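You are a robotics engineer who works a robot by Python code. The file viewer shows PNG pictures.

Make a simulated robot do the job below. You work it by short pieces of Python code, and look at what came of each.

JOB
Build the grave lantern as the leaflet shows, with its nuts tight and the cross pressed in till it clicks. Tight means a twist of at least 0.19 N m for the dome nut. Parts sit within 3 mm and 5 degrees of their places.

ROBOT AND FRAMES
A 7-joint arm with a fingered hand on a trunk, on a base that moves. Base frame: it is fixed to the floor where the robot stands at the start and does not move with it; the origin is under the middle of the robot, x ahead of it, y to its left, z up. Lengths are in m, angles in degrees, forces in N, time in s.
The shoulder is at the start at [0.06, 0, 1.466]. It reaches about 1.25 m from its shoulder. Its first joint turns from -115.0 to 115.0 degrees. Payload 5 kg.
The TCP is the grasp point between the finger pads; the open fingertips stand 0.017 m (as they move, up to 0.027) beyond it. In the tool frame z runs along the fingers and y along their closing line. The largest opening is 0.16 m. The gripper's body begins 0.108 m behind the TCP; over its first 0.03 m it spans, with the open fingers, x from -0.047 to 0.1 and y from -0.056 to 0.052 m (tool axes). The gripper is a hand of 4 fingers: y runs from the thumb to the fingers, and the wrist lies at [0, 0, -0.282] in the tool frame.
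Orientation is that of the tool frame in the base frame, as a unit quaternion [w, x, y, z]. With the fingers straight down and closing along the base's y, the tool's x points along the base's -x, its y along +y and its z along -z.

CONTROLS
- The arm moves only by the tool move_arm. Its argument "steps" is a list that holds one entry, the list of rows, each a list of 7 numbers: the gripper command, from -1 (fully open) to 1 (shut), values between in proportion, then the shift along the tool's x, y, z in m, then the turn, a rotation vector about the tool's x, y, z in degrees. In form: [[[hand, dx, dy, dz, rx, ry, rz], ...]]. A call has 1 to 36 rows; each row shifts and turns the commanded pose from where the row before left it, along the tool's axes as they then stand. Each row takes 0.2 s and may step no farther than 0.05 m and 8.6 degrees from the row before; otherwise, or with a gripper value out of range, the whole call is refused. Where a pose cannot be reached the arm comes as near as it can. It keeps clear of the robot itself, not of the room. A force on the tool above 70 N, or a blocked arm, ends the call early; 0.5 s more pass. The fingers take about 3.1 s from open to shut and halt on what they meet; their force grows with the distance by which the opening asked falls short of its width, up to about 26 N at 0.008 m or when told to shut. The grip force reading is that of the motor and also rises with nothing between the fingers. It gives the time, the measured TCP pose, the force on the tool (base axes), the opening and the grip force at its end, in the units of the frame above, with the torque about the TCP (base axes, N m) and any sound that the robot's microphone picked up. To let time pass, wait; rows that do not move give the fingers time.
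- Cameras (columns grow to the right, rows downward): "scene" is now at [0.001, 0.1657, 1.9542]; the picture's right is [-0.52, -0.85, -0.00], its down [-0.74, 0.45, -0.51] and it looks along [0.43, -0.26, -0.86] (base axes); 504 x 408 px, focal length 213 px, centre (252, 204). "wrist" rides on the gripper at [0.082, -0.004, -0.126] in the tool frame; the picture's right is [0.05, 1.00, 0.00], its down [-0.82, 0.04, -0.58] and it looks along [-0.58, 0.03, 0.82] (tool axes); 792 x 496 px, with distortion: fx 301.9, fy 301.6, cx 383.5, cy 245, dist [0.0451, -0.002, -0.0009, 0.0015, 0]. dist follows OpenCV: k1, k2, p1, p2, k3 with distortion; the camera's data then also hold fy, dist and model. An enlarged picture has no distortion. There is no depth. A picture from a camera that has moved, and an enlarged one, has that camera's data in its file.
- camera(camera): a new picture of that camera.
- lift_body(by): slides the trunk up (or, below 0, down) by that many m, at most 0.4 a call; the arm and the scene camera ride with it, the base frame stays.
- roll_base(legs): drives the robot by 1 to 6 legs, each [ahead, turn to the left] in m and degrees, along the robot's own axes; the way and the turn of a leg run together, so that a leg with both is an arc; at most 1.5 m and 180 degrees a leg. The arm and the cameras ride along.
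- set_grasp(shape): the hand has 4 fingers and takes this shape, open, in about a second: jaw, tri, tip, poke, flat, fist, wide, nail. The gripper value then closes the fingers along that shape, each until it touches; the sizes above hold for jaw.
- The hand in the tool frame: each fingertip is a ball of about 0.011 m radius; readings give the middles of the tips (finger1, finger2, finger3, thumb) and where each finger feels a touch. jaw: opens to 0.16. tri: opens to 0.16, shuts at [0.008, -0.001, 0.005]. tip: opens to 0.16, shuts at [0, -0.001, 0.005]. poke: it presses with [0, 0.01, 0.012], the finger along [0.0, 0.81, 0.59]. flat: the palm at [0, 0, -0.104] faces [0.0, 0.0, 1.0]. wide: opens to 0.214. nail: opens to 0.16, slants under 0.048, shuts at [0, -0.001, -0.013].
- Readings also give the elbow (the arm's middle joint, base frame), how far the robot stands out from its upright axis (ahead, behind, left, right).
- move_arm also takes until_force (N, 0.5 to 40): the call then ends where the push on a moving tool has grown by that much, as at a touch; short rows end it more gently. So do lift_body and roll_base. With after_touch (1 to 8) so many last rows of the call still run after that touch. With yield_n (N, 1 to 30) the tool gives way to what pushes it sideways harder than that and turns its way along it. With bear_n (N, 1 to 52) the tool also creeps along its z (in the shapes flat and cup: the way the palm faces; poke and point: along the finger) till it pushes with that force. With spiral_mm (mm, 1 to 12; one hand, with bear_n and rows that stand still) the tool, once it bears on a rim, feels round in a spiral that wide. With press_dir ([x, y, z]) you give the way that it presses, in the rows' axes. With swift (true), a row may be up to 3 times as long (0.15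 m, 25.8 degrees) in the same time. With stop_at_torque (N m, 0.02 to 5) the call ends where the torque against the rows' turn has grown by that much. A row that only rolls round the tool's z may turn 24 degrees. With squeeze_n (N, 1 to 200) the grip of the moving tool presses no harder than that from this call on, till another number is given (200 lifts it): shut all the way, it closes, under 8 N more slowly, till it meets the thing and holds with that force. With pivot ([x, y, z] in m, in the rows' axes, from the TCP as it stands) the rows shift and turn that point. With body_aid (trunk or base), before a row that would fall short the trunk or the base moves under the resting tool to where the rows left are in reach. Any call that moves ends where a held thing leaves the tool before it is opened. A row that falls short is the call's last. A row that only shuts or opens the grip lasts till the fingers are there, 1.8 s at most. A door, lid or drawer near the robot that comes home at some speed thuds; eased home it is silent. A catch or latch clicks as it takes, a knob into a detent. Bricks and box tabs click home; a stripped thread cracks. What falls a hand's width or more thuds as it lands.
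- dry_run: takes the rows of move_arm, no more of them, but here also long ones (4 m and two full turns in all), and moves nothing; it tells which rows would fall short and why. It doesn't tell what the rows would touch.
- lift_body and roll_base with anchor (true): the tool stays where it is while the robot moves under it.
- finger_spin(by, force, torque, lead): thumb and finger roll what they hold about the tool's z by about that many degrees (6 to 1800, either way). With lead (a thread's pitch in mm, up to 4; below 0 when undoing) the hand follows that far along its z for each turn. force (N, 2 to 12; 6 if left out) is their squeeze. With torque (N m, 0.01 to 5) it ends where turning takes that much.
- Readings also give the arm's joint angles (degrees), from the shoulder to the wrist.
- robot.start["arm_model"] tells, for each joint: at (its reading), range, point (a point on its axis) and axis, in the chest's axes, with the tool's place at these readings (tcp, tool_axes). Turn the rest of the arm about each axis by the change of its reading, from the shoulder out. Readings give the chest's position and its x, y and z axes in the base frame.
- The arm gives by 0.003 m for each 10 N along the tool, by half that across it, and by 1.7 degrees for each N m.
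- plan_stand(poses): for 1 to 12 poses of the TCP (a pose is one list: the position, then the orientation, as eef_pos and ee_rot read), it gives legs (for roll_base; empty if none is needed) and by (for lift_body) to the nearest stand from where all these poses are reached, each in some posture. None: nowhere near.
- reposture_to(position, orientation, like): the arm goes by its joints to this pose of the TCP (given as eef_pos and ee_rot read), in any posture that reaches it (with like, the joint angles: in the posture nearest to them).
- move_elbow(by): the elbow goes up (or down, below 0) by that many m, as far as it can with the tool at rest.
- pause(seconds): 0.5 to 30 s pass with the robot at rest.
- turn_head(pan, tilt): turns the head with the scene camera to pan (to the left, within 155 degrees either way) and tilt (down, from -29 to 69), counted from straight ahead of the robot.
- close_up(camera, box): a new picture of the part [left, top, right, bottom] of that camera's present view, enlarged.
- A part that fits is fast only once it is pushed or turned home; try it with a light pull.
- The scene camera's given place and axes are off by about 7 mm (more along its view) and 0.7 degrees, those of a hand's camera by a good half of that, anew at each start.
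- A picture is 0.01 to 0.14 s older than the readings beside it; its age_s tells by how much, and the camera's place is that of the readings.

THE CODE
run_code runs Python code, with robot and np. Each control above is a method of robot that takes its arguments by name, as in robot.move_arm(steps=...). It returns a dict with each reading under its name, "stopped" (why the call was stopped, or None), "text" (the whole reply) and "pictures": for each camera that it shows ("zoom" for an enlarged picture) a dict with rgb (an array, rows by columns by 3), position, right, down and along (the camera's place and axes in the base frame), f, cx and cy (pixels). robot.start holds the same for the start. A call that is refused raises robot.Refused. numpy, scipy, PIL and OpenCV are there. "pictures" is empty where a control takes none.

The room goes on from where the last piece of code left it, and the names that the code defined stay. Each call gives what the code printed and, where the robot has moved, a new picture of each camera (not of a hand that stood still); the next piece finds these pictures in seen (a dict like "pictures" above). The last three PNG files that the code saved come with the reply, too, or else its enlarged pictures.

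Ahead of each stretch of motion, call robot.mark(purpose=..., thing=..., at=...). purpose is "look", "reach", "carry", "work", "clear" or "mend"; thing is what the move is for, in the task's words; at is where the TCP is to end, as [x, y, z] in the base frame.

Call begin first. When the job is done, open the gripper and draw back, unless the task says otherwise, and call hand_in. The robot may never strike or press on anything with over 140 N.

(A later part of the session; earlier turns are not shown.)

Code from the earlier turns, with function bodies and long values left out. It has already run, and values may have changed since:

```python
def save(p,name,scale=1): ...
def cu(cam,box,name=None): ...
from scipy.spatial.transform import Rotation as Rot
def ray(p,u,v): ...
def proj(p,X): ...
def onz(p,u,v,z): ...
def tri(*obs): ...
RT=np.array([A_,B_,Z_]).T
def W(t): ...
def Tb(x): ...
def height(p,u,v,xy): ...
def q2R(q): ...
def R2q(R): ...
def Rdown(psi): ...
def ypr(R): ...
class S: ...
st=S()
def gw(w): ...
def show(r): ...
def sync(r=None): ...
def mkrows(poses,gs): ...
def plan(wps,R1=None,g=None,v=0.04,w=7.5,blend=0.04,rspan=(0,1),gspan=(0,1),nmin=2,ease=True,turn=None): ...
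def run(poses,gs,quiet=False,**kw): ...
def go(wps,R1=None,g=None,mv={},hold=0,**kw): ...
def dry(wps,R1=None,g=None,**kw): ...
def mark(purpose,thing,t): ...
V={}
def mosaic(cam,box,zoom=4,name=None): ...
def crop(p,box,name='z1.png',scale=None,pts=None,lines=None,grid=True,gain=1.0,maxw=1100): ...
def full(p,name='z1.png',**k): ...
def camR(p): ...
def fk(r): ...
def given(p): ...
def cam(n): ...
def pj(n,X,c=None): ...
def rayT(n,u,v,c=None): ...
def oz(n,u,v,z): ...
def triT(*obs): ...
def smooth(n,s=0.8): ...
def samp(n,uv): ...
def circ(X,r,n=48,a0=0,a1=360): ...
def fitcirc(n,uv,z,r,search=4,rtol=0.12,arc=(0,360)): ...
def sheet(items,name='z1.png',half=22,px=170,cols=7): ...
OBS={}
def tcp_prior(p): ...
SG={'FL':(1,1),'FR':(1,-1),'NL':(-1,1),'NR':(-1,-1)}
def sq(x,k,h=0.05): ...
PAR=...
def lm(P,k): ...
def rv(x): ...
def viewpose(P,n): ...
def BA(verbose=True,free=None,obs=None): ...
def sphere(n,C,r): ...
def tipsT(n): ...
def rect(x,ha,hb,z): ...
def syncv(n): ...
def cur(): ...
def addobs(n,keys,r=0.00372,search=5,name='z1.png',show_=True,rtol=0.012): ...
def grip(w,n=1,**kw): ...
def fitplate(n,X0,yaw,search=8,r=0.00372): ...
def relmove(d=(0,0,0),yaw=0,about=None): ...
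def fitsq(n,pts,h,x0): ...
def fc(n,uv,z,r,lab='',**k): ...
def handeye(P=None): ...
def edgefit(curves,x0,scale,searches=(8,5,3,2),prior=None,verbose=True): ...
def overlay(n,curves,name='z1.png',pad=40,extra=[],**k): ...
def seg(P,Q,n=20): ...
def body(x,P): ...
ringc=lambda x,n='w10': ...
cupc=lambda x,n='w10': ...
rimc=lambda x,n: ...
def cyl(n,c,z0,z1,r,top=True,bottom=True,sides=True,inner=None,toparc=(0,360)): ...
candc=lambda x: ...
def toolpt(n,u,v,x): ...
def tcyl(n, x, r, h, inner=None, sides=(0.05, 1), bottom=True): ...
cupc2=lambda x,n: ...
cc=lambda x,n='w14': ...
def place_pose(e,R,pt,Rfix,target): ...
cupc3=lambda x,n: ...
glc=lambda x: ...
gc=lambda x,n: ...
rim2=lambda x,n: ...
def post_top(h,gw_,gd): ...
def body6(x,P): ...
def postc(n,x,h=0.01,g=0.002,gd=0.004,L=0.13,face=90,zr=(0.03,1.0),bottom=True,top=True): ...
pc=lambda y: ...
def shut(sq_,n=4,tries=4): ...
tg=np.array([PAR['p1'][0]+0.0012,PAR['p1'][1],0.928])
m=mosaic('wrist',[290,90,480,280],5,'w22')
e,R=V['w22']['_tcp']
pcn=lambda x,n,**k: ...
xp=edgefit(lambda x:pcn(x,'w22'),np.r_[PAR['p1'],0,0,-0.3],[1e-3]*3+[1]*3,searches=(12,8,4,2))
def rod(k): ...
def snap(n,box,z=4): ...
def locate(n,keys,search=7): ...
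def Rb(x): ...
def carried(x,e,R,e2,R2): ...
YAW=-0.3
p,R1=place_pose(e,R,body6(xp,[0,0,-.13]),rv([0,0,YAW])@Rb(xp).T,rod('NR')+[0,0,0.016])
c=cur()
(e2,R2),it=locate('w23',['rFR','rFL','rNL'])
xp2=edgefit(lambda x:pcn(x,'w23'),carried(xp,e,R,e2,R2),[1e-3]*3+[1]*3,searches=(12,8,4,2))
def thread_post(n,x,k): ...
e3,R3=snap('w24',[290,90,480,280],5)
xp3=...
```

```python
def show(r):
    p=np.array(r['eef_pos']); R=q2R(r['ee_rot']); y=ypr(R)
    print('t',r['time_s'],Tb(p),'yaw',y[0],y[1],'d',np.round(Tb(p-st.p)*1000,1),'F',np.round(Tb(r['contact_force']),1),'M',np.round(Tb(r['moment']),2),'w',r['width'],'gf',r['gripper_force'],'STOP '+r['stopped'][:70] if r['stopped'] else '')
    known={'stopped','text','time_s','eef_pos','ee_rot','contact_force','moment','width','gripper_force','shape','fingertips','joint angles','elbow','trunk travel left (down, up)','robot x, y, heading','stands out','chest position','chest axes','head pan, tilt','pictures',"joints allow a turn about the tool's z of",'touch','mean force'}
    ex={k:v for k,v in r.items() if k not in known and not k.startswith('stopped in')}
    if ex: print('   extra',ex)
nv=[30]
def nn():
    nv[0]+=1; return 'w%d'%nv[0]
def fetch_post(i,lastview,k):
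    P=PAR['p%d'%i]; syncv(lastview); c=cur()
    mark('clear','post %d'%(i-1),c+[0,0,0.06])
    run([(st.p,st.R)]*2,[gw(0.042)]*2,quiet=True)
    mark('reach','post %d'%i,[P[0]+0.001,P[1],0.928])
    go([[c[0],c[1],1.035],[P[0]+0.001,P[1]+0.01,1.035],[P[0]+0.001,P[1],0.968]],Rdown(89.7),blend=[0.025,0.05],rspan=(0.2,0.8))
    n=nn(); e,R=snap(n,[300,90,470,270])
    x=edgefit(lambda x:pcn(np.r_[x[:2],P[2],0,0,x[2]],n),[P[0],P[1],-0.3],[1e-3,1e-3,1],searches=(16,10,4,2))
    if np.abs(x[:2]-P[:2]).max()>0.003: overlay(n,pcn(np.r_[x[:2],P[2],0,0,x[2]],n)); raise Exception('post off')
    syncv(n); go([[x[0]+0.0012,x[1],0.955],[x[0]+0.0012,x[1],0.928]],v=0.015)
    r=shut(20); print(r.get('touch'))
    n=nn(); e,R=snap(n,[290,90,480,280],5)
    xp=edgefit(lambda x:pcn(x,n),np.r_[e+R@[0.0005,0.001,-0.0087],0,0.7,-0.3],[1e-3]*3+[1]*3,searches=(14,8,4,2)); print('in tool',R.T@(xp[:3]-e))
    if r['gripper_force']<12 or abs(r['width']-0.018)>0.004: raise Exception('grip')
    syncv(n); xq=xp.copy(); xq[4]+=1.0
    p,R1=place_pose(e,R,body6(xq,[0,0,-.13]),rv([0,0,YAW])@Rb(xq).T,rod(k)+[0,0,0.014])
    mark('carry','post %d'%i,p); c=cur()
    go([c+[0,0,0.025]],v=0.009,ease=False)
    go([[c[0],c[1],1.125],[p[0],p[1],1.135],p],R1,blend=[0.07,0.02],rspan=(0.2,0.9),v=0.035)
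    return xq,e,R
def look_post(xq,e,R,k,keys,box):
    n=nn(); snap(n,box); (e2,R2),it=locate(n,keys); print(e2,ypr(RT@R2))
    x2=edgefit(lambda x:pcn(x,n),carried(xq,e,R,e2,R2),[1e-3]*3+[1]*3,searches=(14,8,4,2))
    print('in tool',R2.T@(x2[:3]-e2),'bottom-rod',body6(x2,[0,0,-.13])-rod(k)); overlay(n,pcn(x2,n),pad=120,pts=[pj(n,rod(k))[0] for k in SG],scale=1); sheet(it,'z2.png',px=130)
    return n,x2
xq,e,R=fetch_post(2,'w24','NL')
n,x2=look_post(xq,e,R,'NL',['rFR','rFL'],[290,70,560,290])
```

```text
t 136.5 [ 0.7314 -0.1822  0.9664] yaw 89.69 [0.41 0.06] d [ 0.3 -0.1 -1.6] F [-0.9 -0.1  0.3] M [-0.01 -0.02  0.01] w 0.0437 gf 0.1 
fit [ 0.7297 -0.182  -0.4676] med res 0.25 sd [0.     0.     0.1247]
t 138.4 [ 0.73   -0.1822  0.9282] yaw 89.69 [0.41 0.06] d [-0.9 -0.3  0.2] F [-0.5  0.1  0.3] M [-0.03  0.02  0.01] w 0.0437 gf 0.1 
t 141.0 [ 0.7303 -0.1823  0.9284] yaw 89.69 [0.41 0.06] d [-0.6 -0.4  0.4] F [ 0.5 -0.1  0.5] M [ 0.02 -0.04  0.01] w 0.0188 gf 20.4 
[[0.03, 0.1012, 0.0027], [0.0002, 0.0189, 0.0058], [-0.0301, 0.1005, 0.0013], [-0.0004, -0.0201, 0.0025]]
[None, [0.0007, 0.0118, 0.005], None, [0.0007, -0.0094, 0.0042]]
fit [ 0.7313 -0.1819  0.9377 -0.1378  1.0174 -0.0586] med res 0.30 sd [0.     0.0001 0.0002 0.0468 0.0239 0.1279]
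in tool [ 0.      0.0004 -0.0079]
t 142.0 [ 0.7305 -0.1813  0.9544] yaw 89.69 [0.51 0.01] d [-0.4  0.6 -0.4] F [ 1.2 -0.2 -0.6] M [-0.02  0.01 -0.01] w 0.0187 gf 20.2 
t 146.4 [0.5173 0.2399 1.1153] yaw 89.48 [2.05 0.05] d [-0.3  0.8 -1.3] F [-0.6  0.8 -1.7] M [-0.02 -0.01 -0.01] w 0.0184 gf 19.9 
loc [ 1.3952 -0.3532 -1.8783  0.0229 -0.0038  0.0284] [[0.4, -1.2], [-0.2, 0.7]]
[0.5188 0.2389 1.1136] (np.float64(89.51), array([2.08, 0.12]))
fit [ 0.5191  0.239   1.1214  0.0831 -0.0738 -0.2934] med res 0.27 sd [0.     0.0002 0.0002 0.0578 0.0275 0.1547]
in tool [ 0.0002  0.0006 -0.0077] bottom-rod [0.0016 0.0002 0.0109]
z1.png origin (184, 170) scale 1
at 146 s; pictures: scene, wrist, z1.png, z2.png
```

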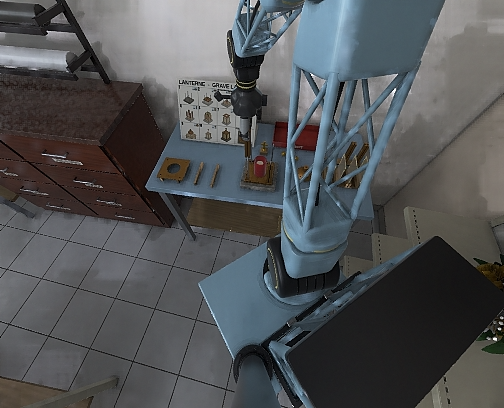

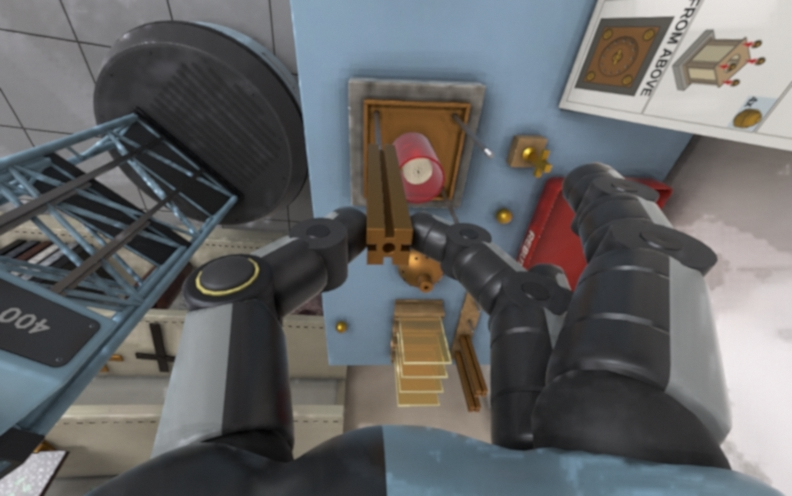

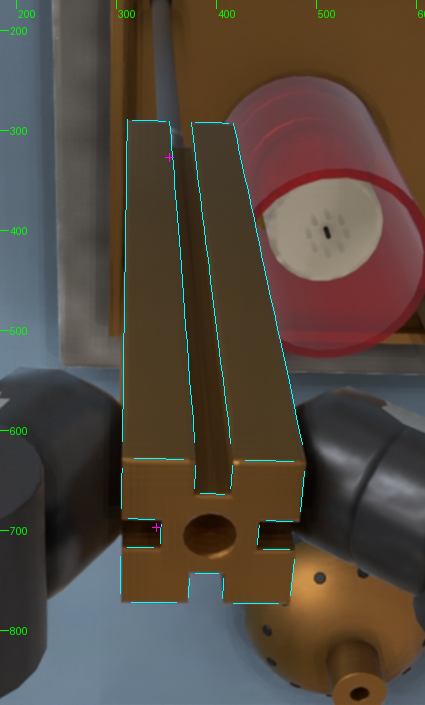

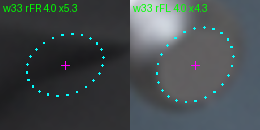

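```python
OBS.pop((n,'rFR'))
def rimseg(x,i,a,b,h=.066): return seg(*rect(x,h,h,x[2])[i:i+2],41)[int(a*40):int(b*40)+1]
# sides: 0 far,1 right,2 near,3 left
PL=edgefit(lambda x:[('w23',rimseg(x,0,.35,.9)),('w23',rimseg(x,1,.15,.75)),('w23',rimseg(x,2,.05,.6)),('w18',rimseg(x,0,.05,.95)),('w18',rimseg(x,3,.4,.7)),('w18',rimseg(x,1,.05,.12)),('w14',rimseg(x,0,.05,.95)),('w14',rimseg(x,3,.2,.7)),('w14',rimseg(x,1,.3,.55)),('w10',rimseg(x,0,.05,.95)),('w10',rimseg(x,3,.2,.7))],[.567,.189,.8383,-.2],[1e-3]*3+[1],searches=(5,3,2))
def rodlines(n,k,z0,z1): return cyl(n,rod(k),z0,z1,0.003,top=False,bottom=False)
def locate2(n,static,tips=(),searches=(8,5,3,2)):
    def curves(d):
        PAR['v_'+n]=np.array(d); V[n]['est']=viewpose(PAR,n)
        return static()+[(n,circ(rod(k),0.002,24)) for k in tips]
    d=edgefit(curves,np.zeros(6),[1]*6,searches=searches,prior=np.array([.6,.6,.6,.06,.06,.06])*1.5,verbose=False)
    C=curves(d); print('loc',d); return V[n]['_tcp'],C
(e2,R2),C=locate2(n,lambda:[(n,rimseg(PL,3,.05,.95)),(n,rimseg(PL,0,.3,.8)),(n,rimseg(PL,2,.1,.9))]+rodlines(n,'NL',.85,.96)+rodlines(n,'FL',.88,.96),['FL'])
x2=edgefit(lambda x:pcn(x,n),carried(xq,e,R,e2,R2),[1e-3]*3+[1]*3,searches=(14,8,4,2))
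print('bottom-rod',body6(x2,[0,0,-.13])-rod('NL')); overlay(n,C+pcn(x2,n),scale=1.4)
```

```text
fit [ 0.5676  0.1893  0.8388 -0.1942] med res 0.31 sd [0.     0.     0.0001 0.0353]
loc [ 1.2811 -0.2576 -0.3092  0.0948  0.162   0.0266]
fit [ 0.5191  0.2391  1.1229  0.1551  0.0921 -0.2951] med res 0.27 sd [0.     0.0002 0.0002 0.0578 0.0275 0.1546]
bottom-rod [0.0011 0.0005 0.0125]
z1.png origin (253, 80) scale 1.4
at 146 s; pictures: z1.png
```

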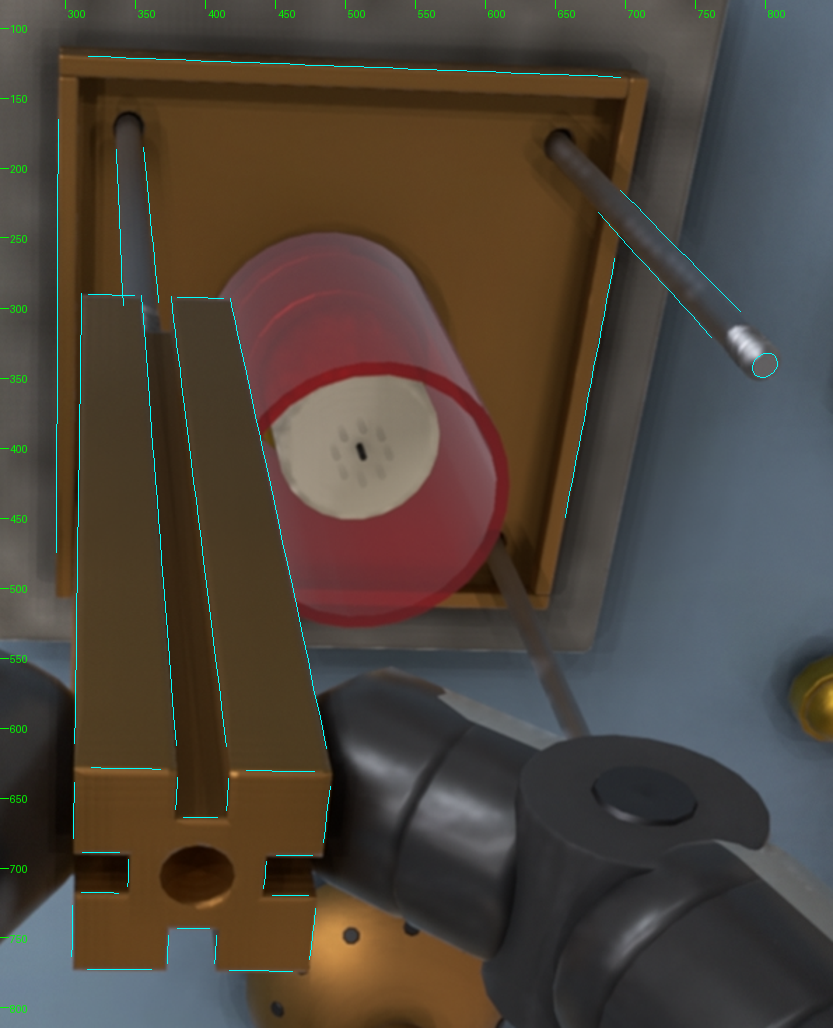

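```python
def finish_post(n,x2,k,i):
    mark('carry','post %d'%i,np.r_[rod(k)[:2],0.954]); e2,R2=V[n]['_tcp']
    r=thread_post(n,x2,k)
    n3=nn(); e3,R3=snap(n3,[290,90,480,280],5)
    x3=edgefit(lambda x:pcn(x,n3,bottom=False,zr=(0.03,0.9)),np.r_[(e3+R3@R2.T@(x2[:3]-e2)),0,0,-0.5],[1e-3]*3+[1]*3,searches=(12,8,4,2))
    overlay(n3,pcn(x3,n3),pad=60,scale=0.7); return n3,x3
x2[0]+=0.0002
n3,x3=finish_post(n,x2,'NL',2)
```

```text
t 148.6 [0.5149 0.2408 1.0982] yaw 89.48 [2.1  0.16] d [-2.4  2.4  1.5] F [-0.9  0.8 -0.2] M [-0.01 -0.01  0.03] w 0.0184 gf 20.8 
t 153.8 [0.5168 0.2406 0.9899] yaw 89.48 [2.1  0.16] d [-0.3  1.8 25.1] F [-0.4 -0.7 -0.4] M [-0.01  0.02 -0.01] w 0.017 gf 19.9 STOP stopped in row 24: the force on the tool changed by as much as was ask
fit [ 0.5176  0.2402  0.998  -0.6692 -0.2308 -0.2092] med res 0.33 sd [0.     0.0001 0.0002 0.1433 0.0307 0.1248]
z1.png origin (321, 215) scale 0.7
at 154 s; pictures: scene, wrist, z1.png
```

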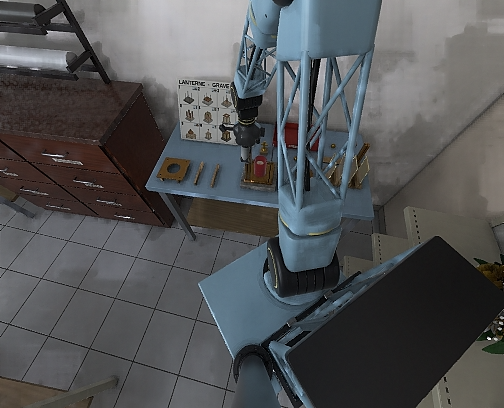

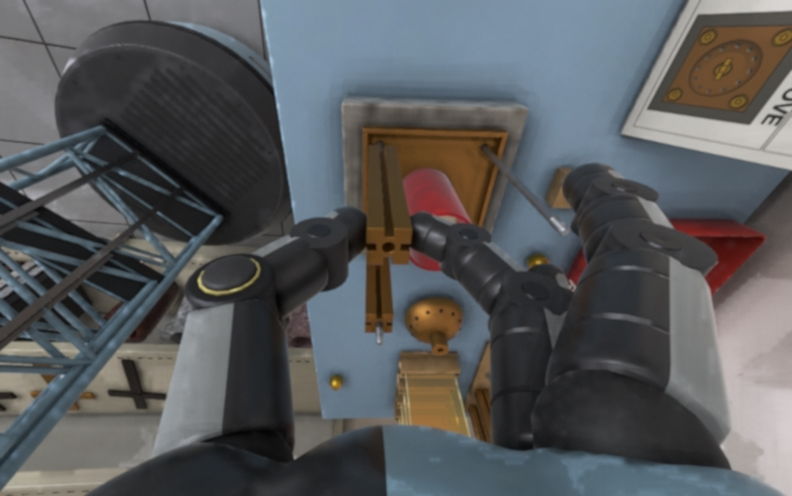

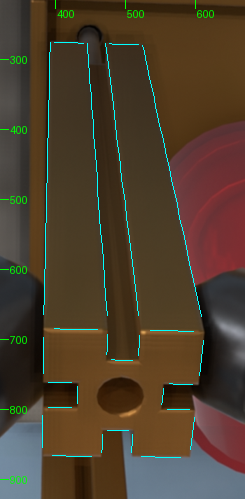

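```python
print(st.last['fingertips'],st.last.get('touch'))
e3,R3=snap(n3,[290,70,600,290],4)
(e3,R3),C=locate2(n3,lambda:[(n3,rimseg(PL,3,.05,.95)),(n3,rimseg(PL,0,.3,.7)),(n3,rimseg(PL,2,.5,.9))],['FL'])
x3=edgefit(lambda x:pcn(x,n3),x3,[1e-3]*3+[1]*3,searches=(8,4,2))
print('top-rod',x3[:3]-rod('NL'),'bottom-rod',body6(x3,[0,0,-.13])-rod('NL')); overlay(n3,C+pcn(x3,n3),scale=1.2)
```

```text
[[0.0303, 0.094, 0.0037], [0.0002, 0.0189, 0.0058], [-0.0301, 0.0951, 0.0036], [0.0003, -0.02, 0.0035]] [None, [0.0011, 0.0121, 0.0043], None, [0.0012, -0.0093, 0.0041]]
loc [ 0.1389 -0.2113  0.7551  0.0643  0.0894  0.1638]
fit [ 0.5178  0.2399  0.9987 -0.4465 -0.1329 -0.0607] med res 0.27 sd [0.     0.0002 0.0002 0.0513 0.0279 0.1355]
top-rod [0.0001 0.001  0.0182] bottom-rod [ 0.0004 -0.0001 -0.1118]
z1.png origin (249, 191) scale 1.2
at 154 s; pictures: z1.png
```

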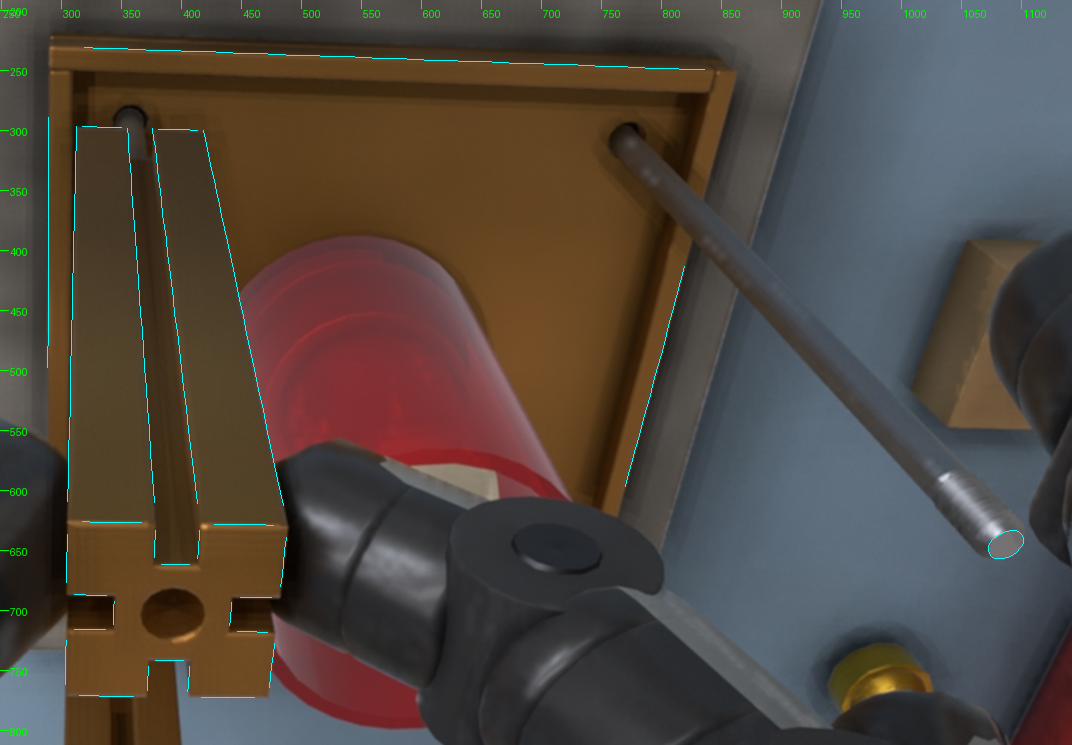

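```python
syncv(n3); c=cur(); p=c+[0,-0.0011,0]; zend=c[2]-(x3[2]-0.9625)
r=go([p+[0,0,-0.001],[p[0],p[1],zend-0.004]],v=0.0025,ease=False,blend=0.0005,mv=dict(until_force=4)); print(zend)
e2,R2=e3,R3; x2=x3
n3=nn(); e3,R3=snap(n3,[290,90,480,280],5)
x3=edgefit(lambda x:pcn(x,n3,bottom=False,zr=(0.03,0.9)),np.r_[(e3+R3@R2.T@(x2[:3]-e2)),0,0,-0.5],[1e-3]*3+[1]*3,searches=(12,8,4,2))
overlay(n3,pcn(x3,n3),pad=60,scale=0.7)
```

```text
t 155.4 [0.5161 0.2382 0.982 ] yaw 89.44 [2.04 0.31] d [-1.4 -0.4 31. ] F [ 1.4 -0.4 -1.4] M [-0.01 -0.02  0.03] w 0.0162 gf 20.6 STOP stopped in row 6: the force on the tool changed by as much as was aske
0.9550365161969957
fit [ 0.5165  0.2388  0.9903  0.078  -0.0703  1.9049] med res 0.28 sd [0.     0.0001 0.0002 0.1575 0.0293 0.1325]
z1.png origin (306, 212) scale 0.7
at 155 s; pictures: scene, wrist, z1.png
```

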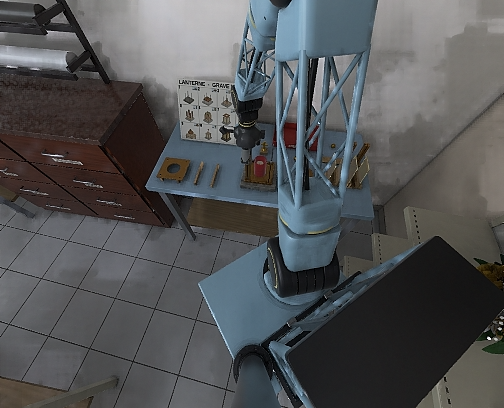

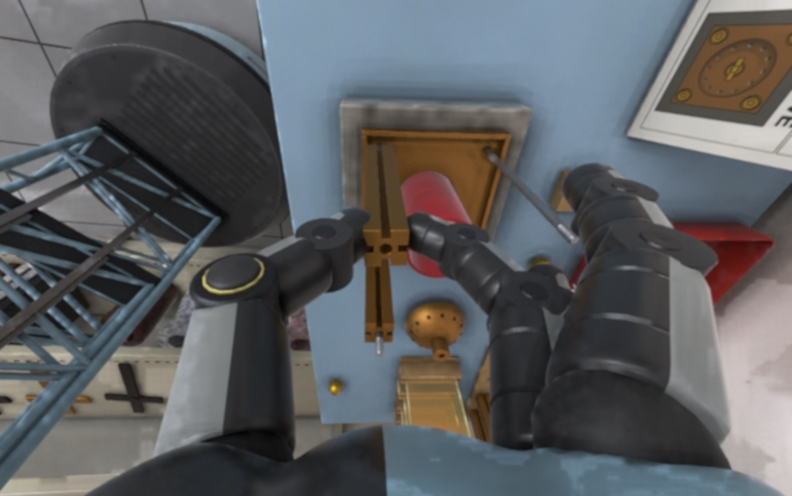

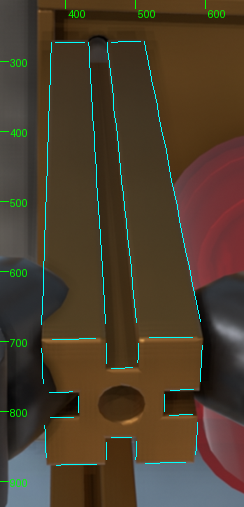

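```python
print(st.last['text'][:900])
print('in tool',R3.T@(x3[:3]-e3))
crop(V[n3],[150,450,850,950],'z1.png',scale=1.6,gain=1.8)
m=mosaic('scene',[215,115,299,200],6,'s10'); m['est']=viewpose(PAR,'s10'); full(m,'z2.png',gain=1.4)
```

```text
time_s: 155.4
eef_pos: [0.5474, -0.1531, 0.982]
ee_rot: [0.015, 0.91, 0.415, 0.01]
contact_force: [0.8, -1.2, -1.4]
moment: [-0.02, -0.01, 0.03]
width: 0.0162
gripper_force: 20.6
shape: tip
fingertips: [[0.0303, 0.094, 0.0037], [0.0, 0.0174, 0.0045], [-0.0301, 0.0951, 0.0036], [-0.0006, -0.016, 0.0036]]
touch: [-, [0.0009, 0.0103, 0.005], -, [-0.0001, -0.0073, 0.0027]]
joint angles: [21.8, 19.7, 5.5, 126.4, -4.7, 32.0, 28.2]
elbow: [0.2565, -0.0754, 1.6211]
joints allow a turn about the tool's z of: [210.0, -260.0]
trunk travel left (down, up): [-0.521, 0.469]
robot x, y, heading: [0.0047, 0.0014, -0.1]
stands out: [0.656, 0.31, 0.35, 0.35]
chest position: [-0.0006, -0.0009, 1.1655]
chest axes: [[1.0, 0.0, -0.0003], [0.0, 1.0, 0.0001], [0.0003, -0.0001, 1.0]]
head pan, tilt: [-31.4, 59.4]
stopped in row 6: the force on the tool changed by as much as was asked; the commanded pose now lies
in tool [-0.0001 -0.0007 -0.0084]
z1.png origin (150, 450) scale 1.6
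z2.png origin (0, 0) scale 1.7613
at 155 s; pictures: z1.png, z2.png
```

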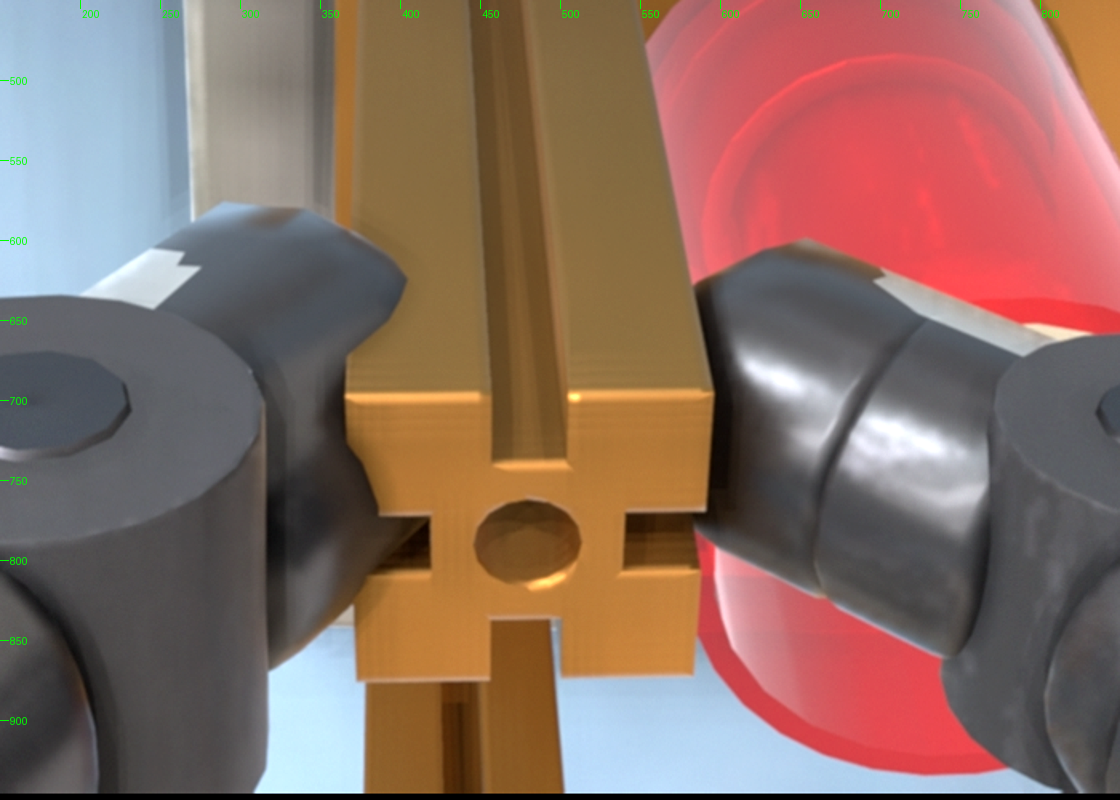

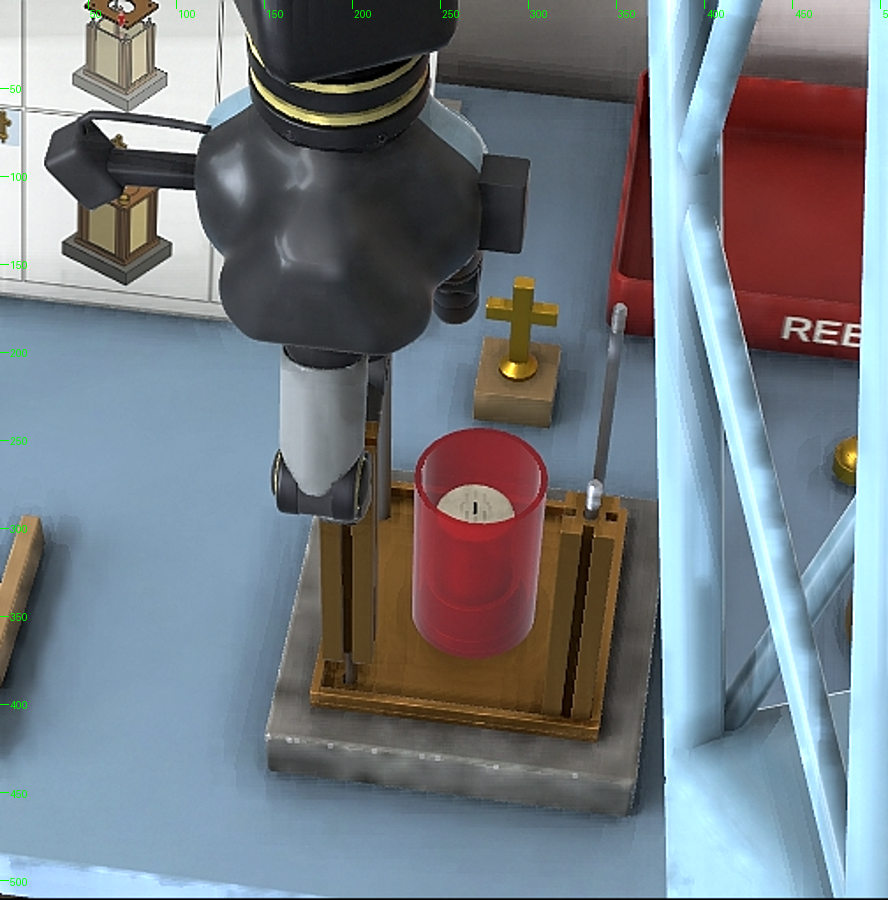

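```python
mark('mend','post 2',np.r_[rod('NL')[:2],0.954])
r=run([(st.p,st.R)]*3,[1.0]*3,squeeze_n=8); print(r['fingertips'],r.get('touch'))
syncv(n3); c=cur(); p=c+[0.0007,0,0]; zend=c[2]-(x3[2]-0.9625)
r=go([p+[0,0,-0.001],[p[0],p[1],zend+0.009]],v=0.002,ease=False,blend=0.0005,mv=dict(until_force=4)); print(zend,r['fingertips'],r.get('touch'))
e2,R2=e3,R3; x2=x3
n3=nn(); e3,R3=snap(n3,[290,90,480,280],5)
x3=edgefit(lambda x:pcn(x,n3,bottom=False,zr=(0.03,0.9)),np.r_[(e3+R3@R2.T@(x2[:3]-e2)),0,0,1],[1e-3]*3+[1]*3,searches=(12,8,4,2))
overlay(n3,pcn(x3,n3),pad=60,scale=0.9,gain=1.5)
```

```text
t 156.5 [0.5161 0.2382 0.9824] yaw 89.44 [2.04 0.31] d [0.  0.  0.4] F [ 1.6 -0.8 -1.2] M [ 0.03 -0.05  0.01] w 0.0163 gf 8.3 
[[0.0303, 0.094, 0.0037], [-0.0004, 0.018, 0.0054], [-0.0302, 0.0938, 0.0046], [0.0001, -0.0172, 0.004]] [None, [-0.0004, 0.0102, 0.0052], None, [0.0008, -0.0074, 0.0023]]
t 159.0 [0.517  0.2401 0.9629] yaw 89.59 [1.99 0.21] d [-1.3  1.2 -0.2] F [3.  0.5 0.8] M [-0.01  0.   -0.02] w 0.0172 gf 7.7 
0.9541301886056962 [[0.0303, 0.094, 0.0037], [0.0004, 0.0182, 0.0051], [-0.0302, 0.0938, 0.0046], [0.0001, -0.0172, 0.004]] [None, [0.0002, 0.01, 0.005], None, [0.0007, -0.0068, 0.0021]]
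fit [ 0.5165  0.2386  0.9703 -0.1521 -0.0697  2.081 ] med res 0.41 sd [0.     0.0001 0.0002 0.1744 0.0285 0.1612]
z1.png origin (308, 213) scale 0.9
at 159 s; pictures: scene, wrist, z1.png
```

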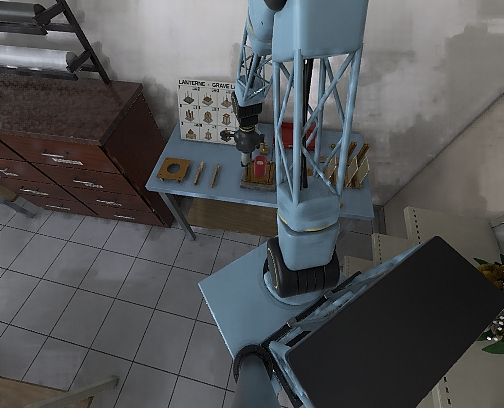

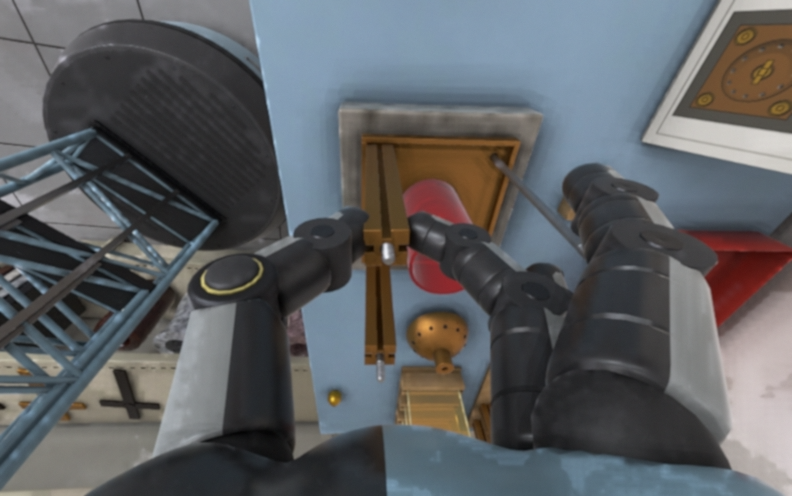

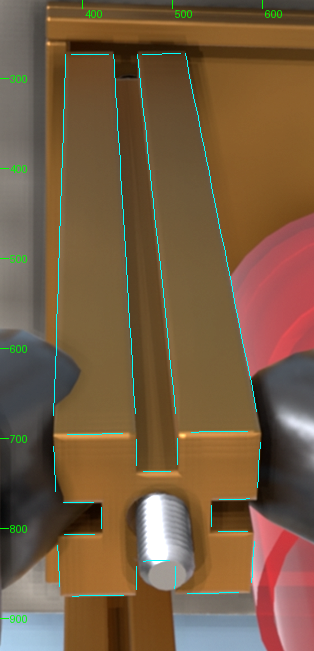

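```python
mark('carry','post 2',np.r_[rod('NL')[:2],0.954])
syncv(n3); p,R1=relmove([0.0007,0,-0.001],-2.3,about=x3[:3])
go([p],R1,w=1.0)
r=go([p+[0,0,-0.011]],v=0.0015,ease=False,mv=dict(until_force=3.5))
e2,R2=e3,R3; x2=x3
n3=nn(); e3,R3=snap(n3,[290,90,480,280],5)
x3=edgefit(lambda x:pcn(x,n3,bottom=False,zr=(0.03,0.9)),carried(x2,e2,R2,e3,R3),[1e-3]*3+[1]*3,searches=(12,8,4,2))
overlay(n3,pcn(x3,n3),pad=60,scale=0.9,gain=1.5)
```

```text
t 160.0 [0.5175 0.2386 0.9608] yaw 87.44 [2.15 0.22] d [-0.4  0.  -0.3] F [ 0.8 -0.3  0.5] M [-0.02 -0.01  0.  ] w 0.0171 gf 8.1 
t 161.1 [0.5181 0.2388 0.9605] yaw 87.44 [2.15 0.22] d [ 0.1  0.2 10.4] F [ 1.3 -0.2  0.2] M [-0.04  0.    0.  ] w 0.0173 gf 7.7 STOP stopped in row 3: the force on the tool changed by as much as was aske
fit [ 0.5165  0.2393  0.9692 -0.3677 -0.0899  0.0061] med res 0.42 sd [0.     0.0001 0.0002 0.1818 0.0282 0.1578]
z1.png origin (300, 216) scale 0.9
at 161 s; pictures: scene, wrist, z1.png
```

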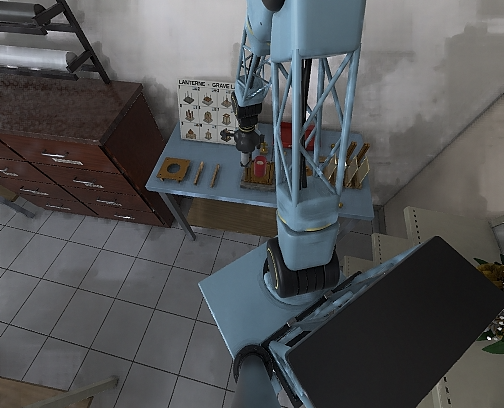

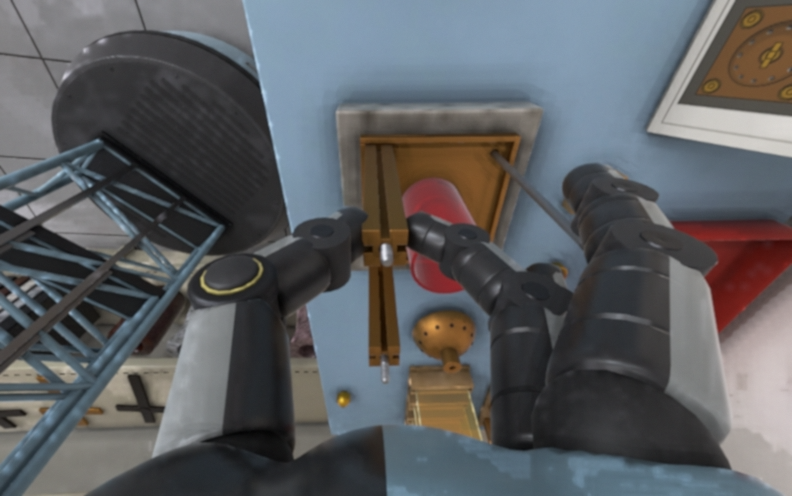

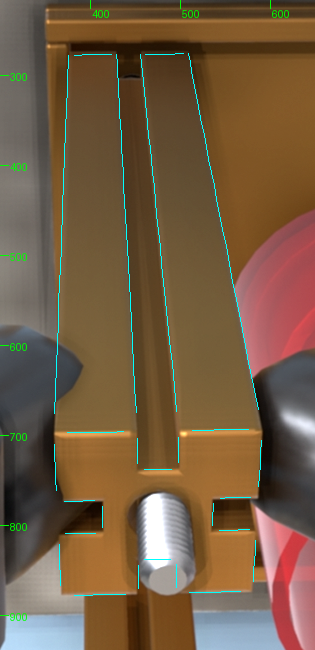

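```python
syncv(n3)
Rf=rv([-0.8,-1.5,0])   # foot toward +a and -b
print(Rf@np.array([0,0,-1.]))
p,R1=place_pose(e3,R3,x3[:3]+[0,0,-0.013],Rf,x3[:3]+[0.0005,-0.0003,-0.012])
go([p],R1,w=0.8)
r=go([p+[0,0,-0.012]],v=0.0015,ease=False,mv=dict(until_force=3.5))
e2,R2=e3,R3; x2=x3
n3=nn(); e3,R3=snap(n3,[290,90,480,280],5)
x3=edgefit(lambda x:pcn(x,n3,bottom=False,zr=(0.03,0.9)),np.r_[carried(x2,e2,R2,e3,R3)[:3],0,0,0],[1e-3]*3+[1]*3,searches=(12,8,4,2))
overlay(n3,pcn(x3,n3),pad=60,scale=0.9,gain=1.5)
```

```text
[ 0.0262 -0.014  -0.9996]
t 162.3 [0.5181 0.2396 0.9614] yaw 87.31 [ 3.74 -0.69] d [-0.3  0.6 -0.3] F [ 0.1  2.  -1.5] M [0.04 0.03 0.02] w 0.0169 gf 7.9 
t 164.6 [0.5178 0.2407 0.9532] yaw 87.31 [ 3.74 -0.69] d [-0.6  1.7  3.5] F [0.2 0.6 0.9] M [ 0.03  0.04 -0.02] w 0.0171 gf 7.5 STOP stopped in row 9: the force on the tool changed by as much as was aske
fit [ 0.5162  0.2391  0.9622 -0.4981 -0.4569 -0.3496] med res 0.37 sd [0.     0.0002 0.0002 0.1464 0.0342 0.1494]
z1.png origin (299, 207) scale 0.9
at 165 s; pictures: scene, wrist, z1.png
```

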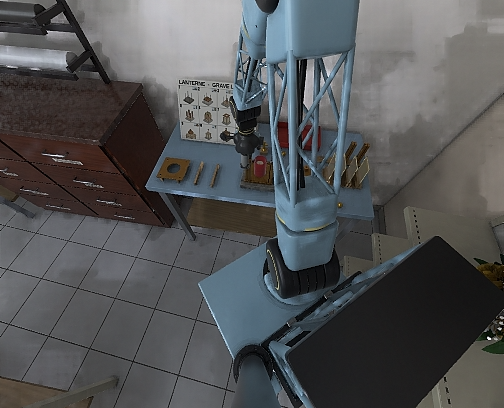

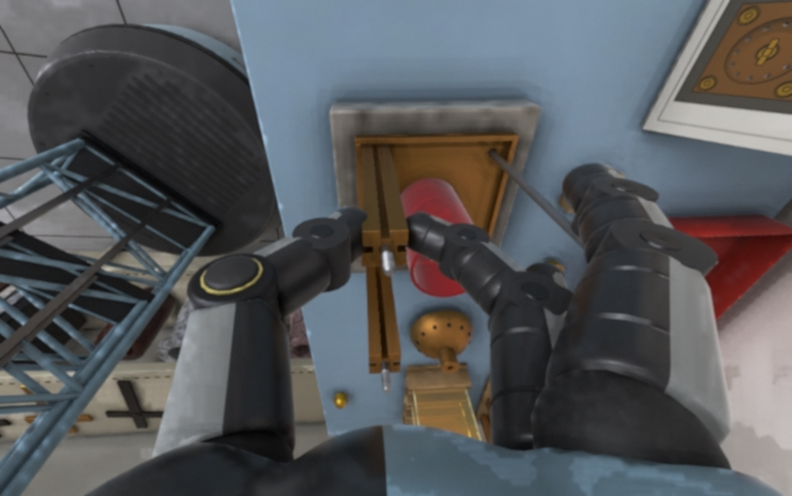

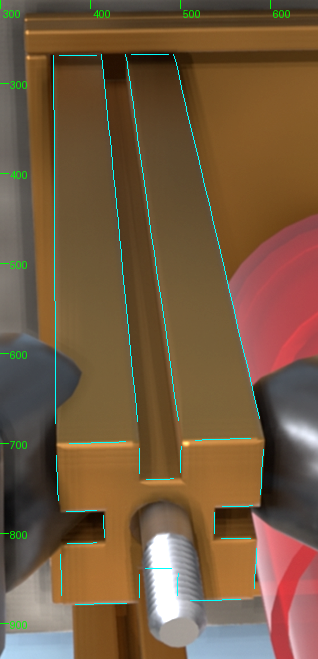

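```python
syncv(n3)
mark('clear','post 2',cur()+[0,0,0.08])
r=run([(st.p,st.R)]*2,[gw(0.042)]*2); print(r['fingertips'],r.get('touch'))
```

```text
t 166.4 [0.5171 0.239  0.9539] yaw 87.31 [ 3.9  -0.64] d [-0.8  0.1  0.5] F [ 0.6 -0.1 -1.5] M [ 0.01 -0.02  0.  ] w 0.0432 gf 0.0 
[[0.031, 0.1241, -0.0149], [0.0, 0.0305, 0.006], [-0.0297, 0.1234, -0.0132], [0.0002, -0.0341, 0.0043]] None
at 166 s; pictures: scene, wrist
```

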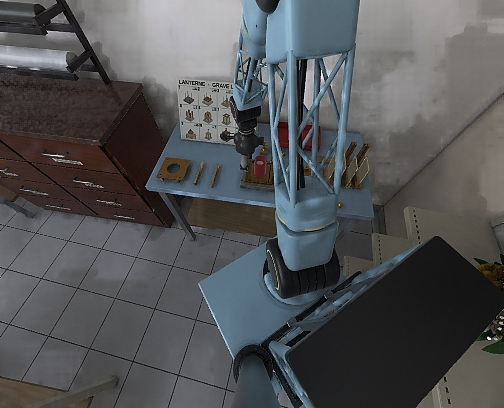

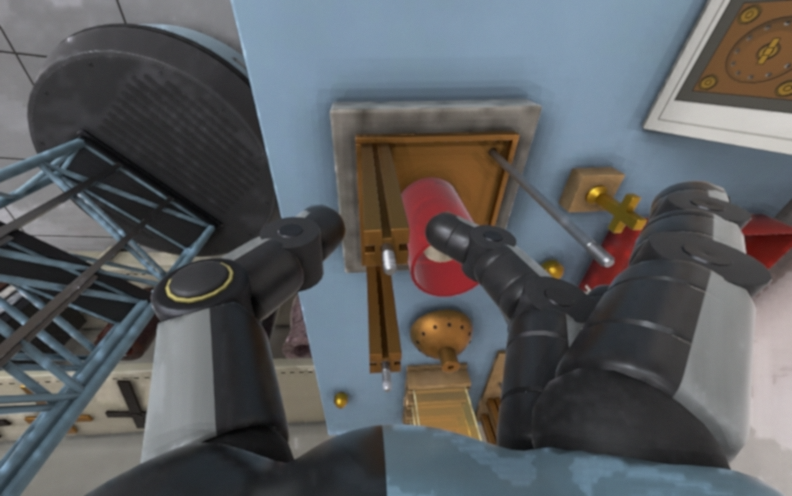

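```python
def fetch_post(i,lastview,k,opened=False):
    P=PAR['p%d'%i]; syncv(lastview); c=cur()
    mark('clear','post %d'%(i-1),c+[0,0,0.06])
    if not opened: run([(st.p,st.R)]*2,[gw(0.042)]*2,quiet=True)
    mark('reach','post %d'%i,[P[0]+0.001,P[1],0.928])
    go([[c[0],c[1],1.035],[P[0]+0.001,P[1]+0.01,1.035],[P[0]+0.001,P[1],0.968]],Rdown(89.7),blend=[0.025,0.05],rspan=(0.2,0.8))
    n=nn(); e,R=snap(n,[300,90,470,270])
    x=edgefit(lambda x:pcn(np.r_[x[:2],P[2],0,0,x[2]],n),[P[0],P[1],-0.3],[1e-3,1e-3,1],searches=(16,10,4,2))
    if np.abs(x[:2]-P[:2]).max()>0.003: overlay(n,pcn(np.r_[x[:2],P[2],0,0,x[2]],n)); raise Exception('post off')
    syncv(n); go([[x[0]+0.0012,x[1],0.955],[x[0]+0.0012,x[1],0.927]],v=0.015)
    r=shut(9,n=5); print(r.get('touch'))
    n=nn(); e,R=snap(n,[290,90,480,280],5)
    xp=edgefit(lambda x:pcn(x,n),np.r_[e+R@[0.0005,0.001,-0.0095],0,0.7,-0.3],[1e-3]*3+[1]*3,searches=(14,8,4,2)); print('in tool',R.T@(xp[:3]-e))
    if r['gripper_force']<6 or abs(r['width']-0.019)>0.004: raise Exception('grip')
    syncv(n); xq=xp.copy(); xq[4]+=0.6
    p,R1=place_pose(e,R,body6(xq,[0,0,-.13]),rv([0,0,YAW])@Rb(xq).T,rod(k)+[0,0,0.015])
    mark('carry','post %d'%i,p); c=cur()
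    go([c+[0,0,0.025]],v=0.009,ease=False)
    go([[c[0],c[1],1.125],[p[0],p[1],1.135],p],R1,blend=[0.07,0.02],rspan=(0.2,0.9),v=0.035)
    return xq,e,R
xq,e,R=fetch_post(3,n3,'FR',opened=True)
n=nn(); snap(n,[200,0,480,290])
(e2,R2),C=locate2(n,lambda:[(n,rimseg(PL,0,.2,.85)),(n,rimseg(PL,1,.3,.7))],['FL','NL','NR'],searches=(10,6,3,2))
x2=edgefit(lambda x:pcn(x,n),carried(xq,e,R,e2,R2),[1e-3]*3+[1]*3,searches=(14,8,4,2))
print('in tool',R2.T@(x2[:3]-e2),'bottom-rod',body6(x2,[0,0,-.13])-rod('FR')); overlay(n,C+pcn(x2,n),scale=1,pts=[pj(n,rod(k))[0] for k in SG],gain=1.3)
```

```text
t 170.7 [ 0.7291 -0.2432  0.9661] yaw 89.58 [-0.26  0.25] d [-1.8 -1.1 -1.9] F [-0.4 -0.   0.1] M [-0.01  0.01 -0.03] w 0.0429 gf 0.0 
fit [ 0.7295 -0.2425 -0.3664] med res 0.26 sd [0.     0.     0.1306]
t 171.9 [ 0.7304 -0.241   0.9287] yaw 89.58 [-0.26  0.25] d [-0.3  1.5  1.7] F [-0.5 -0.4 -1.3] M [-0.02  0.04 -0.03] w 0.0429 gf 0.1 
t 174.7 [ 0.7302 -0.2409  0.9287] yaw 89.58 [-0.26  0.25] d [-0.5  1.6  1.7] F [-0.4  0.2 -0.6] M [0.   0.01 0.  ] w 0.0181 gf 9.6 
[[0.0308, 0.0972, 0.0049], [0.0, 0.0188, 0.0061], [-0.0303, 0.101, 0.0015], [-0.0002, -0.0211, 0.0042]]
[None, [0.0007, 0.0114, 0.0056], None, [0.0015, -0.0111, 0.0037]]
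fit [ 0.7304 -0.2419  0.9363 -0.1152  0.654  -0.2406] med res 0.30 sd [0.     0.0002 0.0002 0.0502 0.0229 0.1297]
in tool [-0.     -0.     -0.0075]
t 175.8 [ 0.7295 -0.2425  0.9529] yaw 89.58 [-0.26  0.25] d [-0.8 -0.6 -0.8] F [-0.4  0.  -0.3] M [0.03 0.03 0.02] w 0.0181 gf 9.1 
t 179.8 [0.6142 0.1411 1.1161] yaw 89.54 [0.71 0.17] d [-3.   2.7 -1.8] F [-0.   0.4 -1. ] M [ 0.01 -0.03  0.02] w 0.0181 gf 8.9 
loc [ 0.158  -0.3886 -1.1442 -0.0339 -0.2144  0.04  ]
fit [ 0.6152  0.1397  1.1225  0.6989 -0.1397 -0.2781] med res 0.27 sd [0.     0.0002 0.0003 0.06   0.0273 0.147 ]
in tool [-0.0001  0.0002 -0.0074] bottom-rod [-0.0016  0.0029  0.012 ]
z1.png origin (121, 0) scale 1
at 180 s; pictures: scene, wrist, z1.png
```

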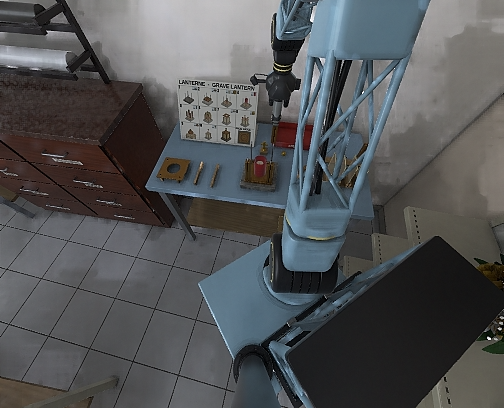

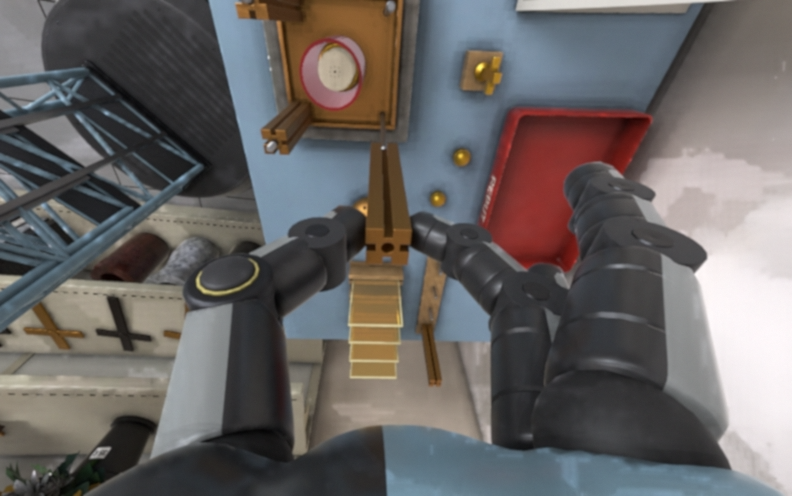

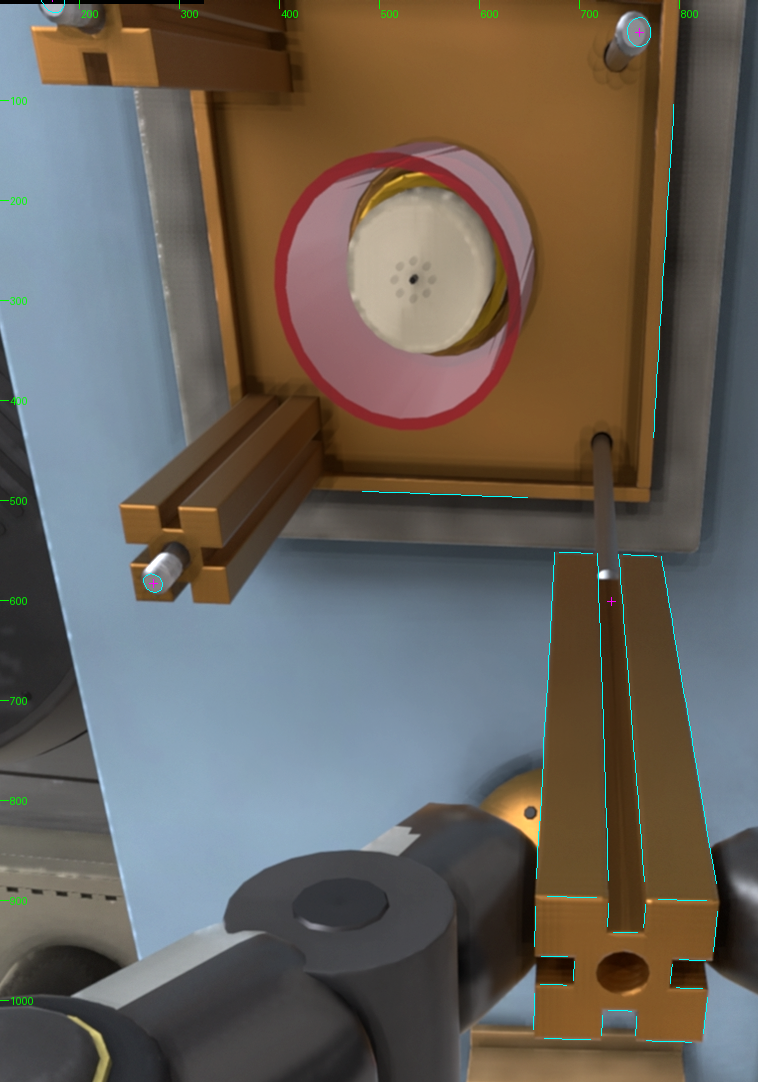

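```python
PAR['v_'+n]=np.zeros(6); V[n]['est']=viewpose(PAR,n)
(e2,R2),it=locate(n,['rFL','rNR'],search=8); sheet(it,'z2.png',px=200)
x2=edgefit(lambda x:pcn(x,n),x2,[1e-3]*3+[1]*3,searches=(8,4,2))
print('bottom-rod',body6(x2,[0,0,-.13])-rod('FR'))
crop(V[n],[640,400,820,640],'z1.png',scale=3.5,lines=[pj(n,P) for _,P in rodlines(n,'FR',0.833,0.98)+pcn(x2,n)]+[pj(n,rimseg(PL,i,0,1)) for i in (0,1)],gain=1.4)
crop(V[n],[130,0,260,100],'z3.png',scale=3,pts=[pj(n,rod('NL'))[0]])
```

```text
loc [ 1.2084 -0.3283 -0.0285 -0.0074 -0.019  -0.1125] [[0.3, 0.2], [-0.2, -0.2]]
fit [ 0.6163  0.1397  1.1235  1.0558  0.0914 -0.4621] med res 0.34 sd [0.     0.0002 0.0003 0.0634 0.0298 0.147 ]
bottom-rod [-0.001   0.0037  0.013 ]
z1.png origin (640, 400) scale 3.5
z3.png origin (130, 0) scale 3
at 180 s; pictures: z2.png, z1.png, z3.png
```

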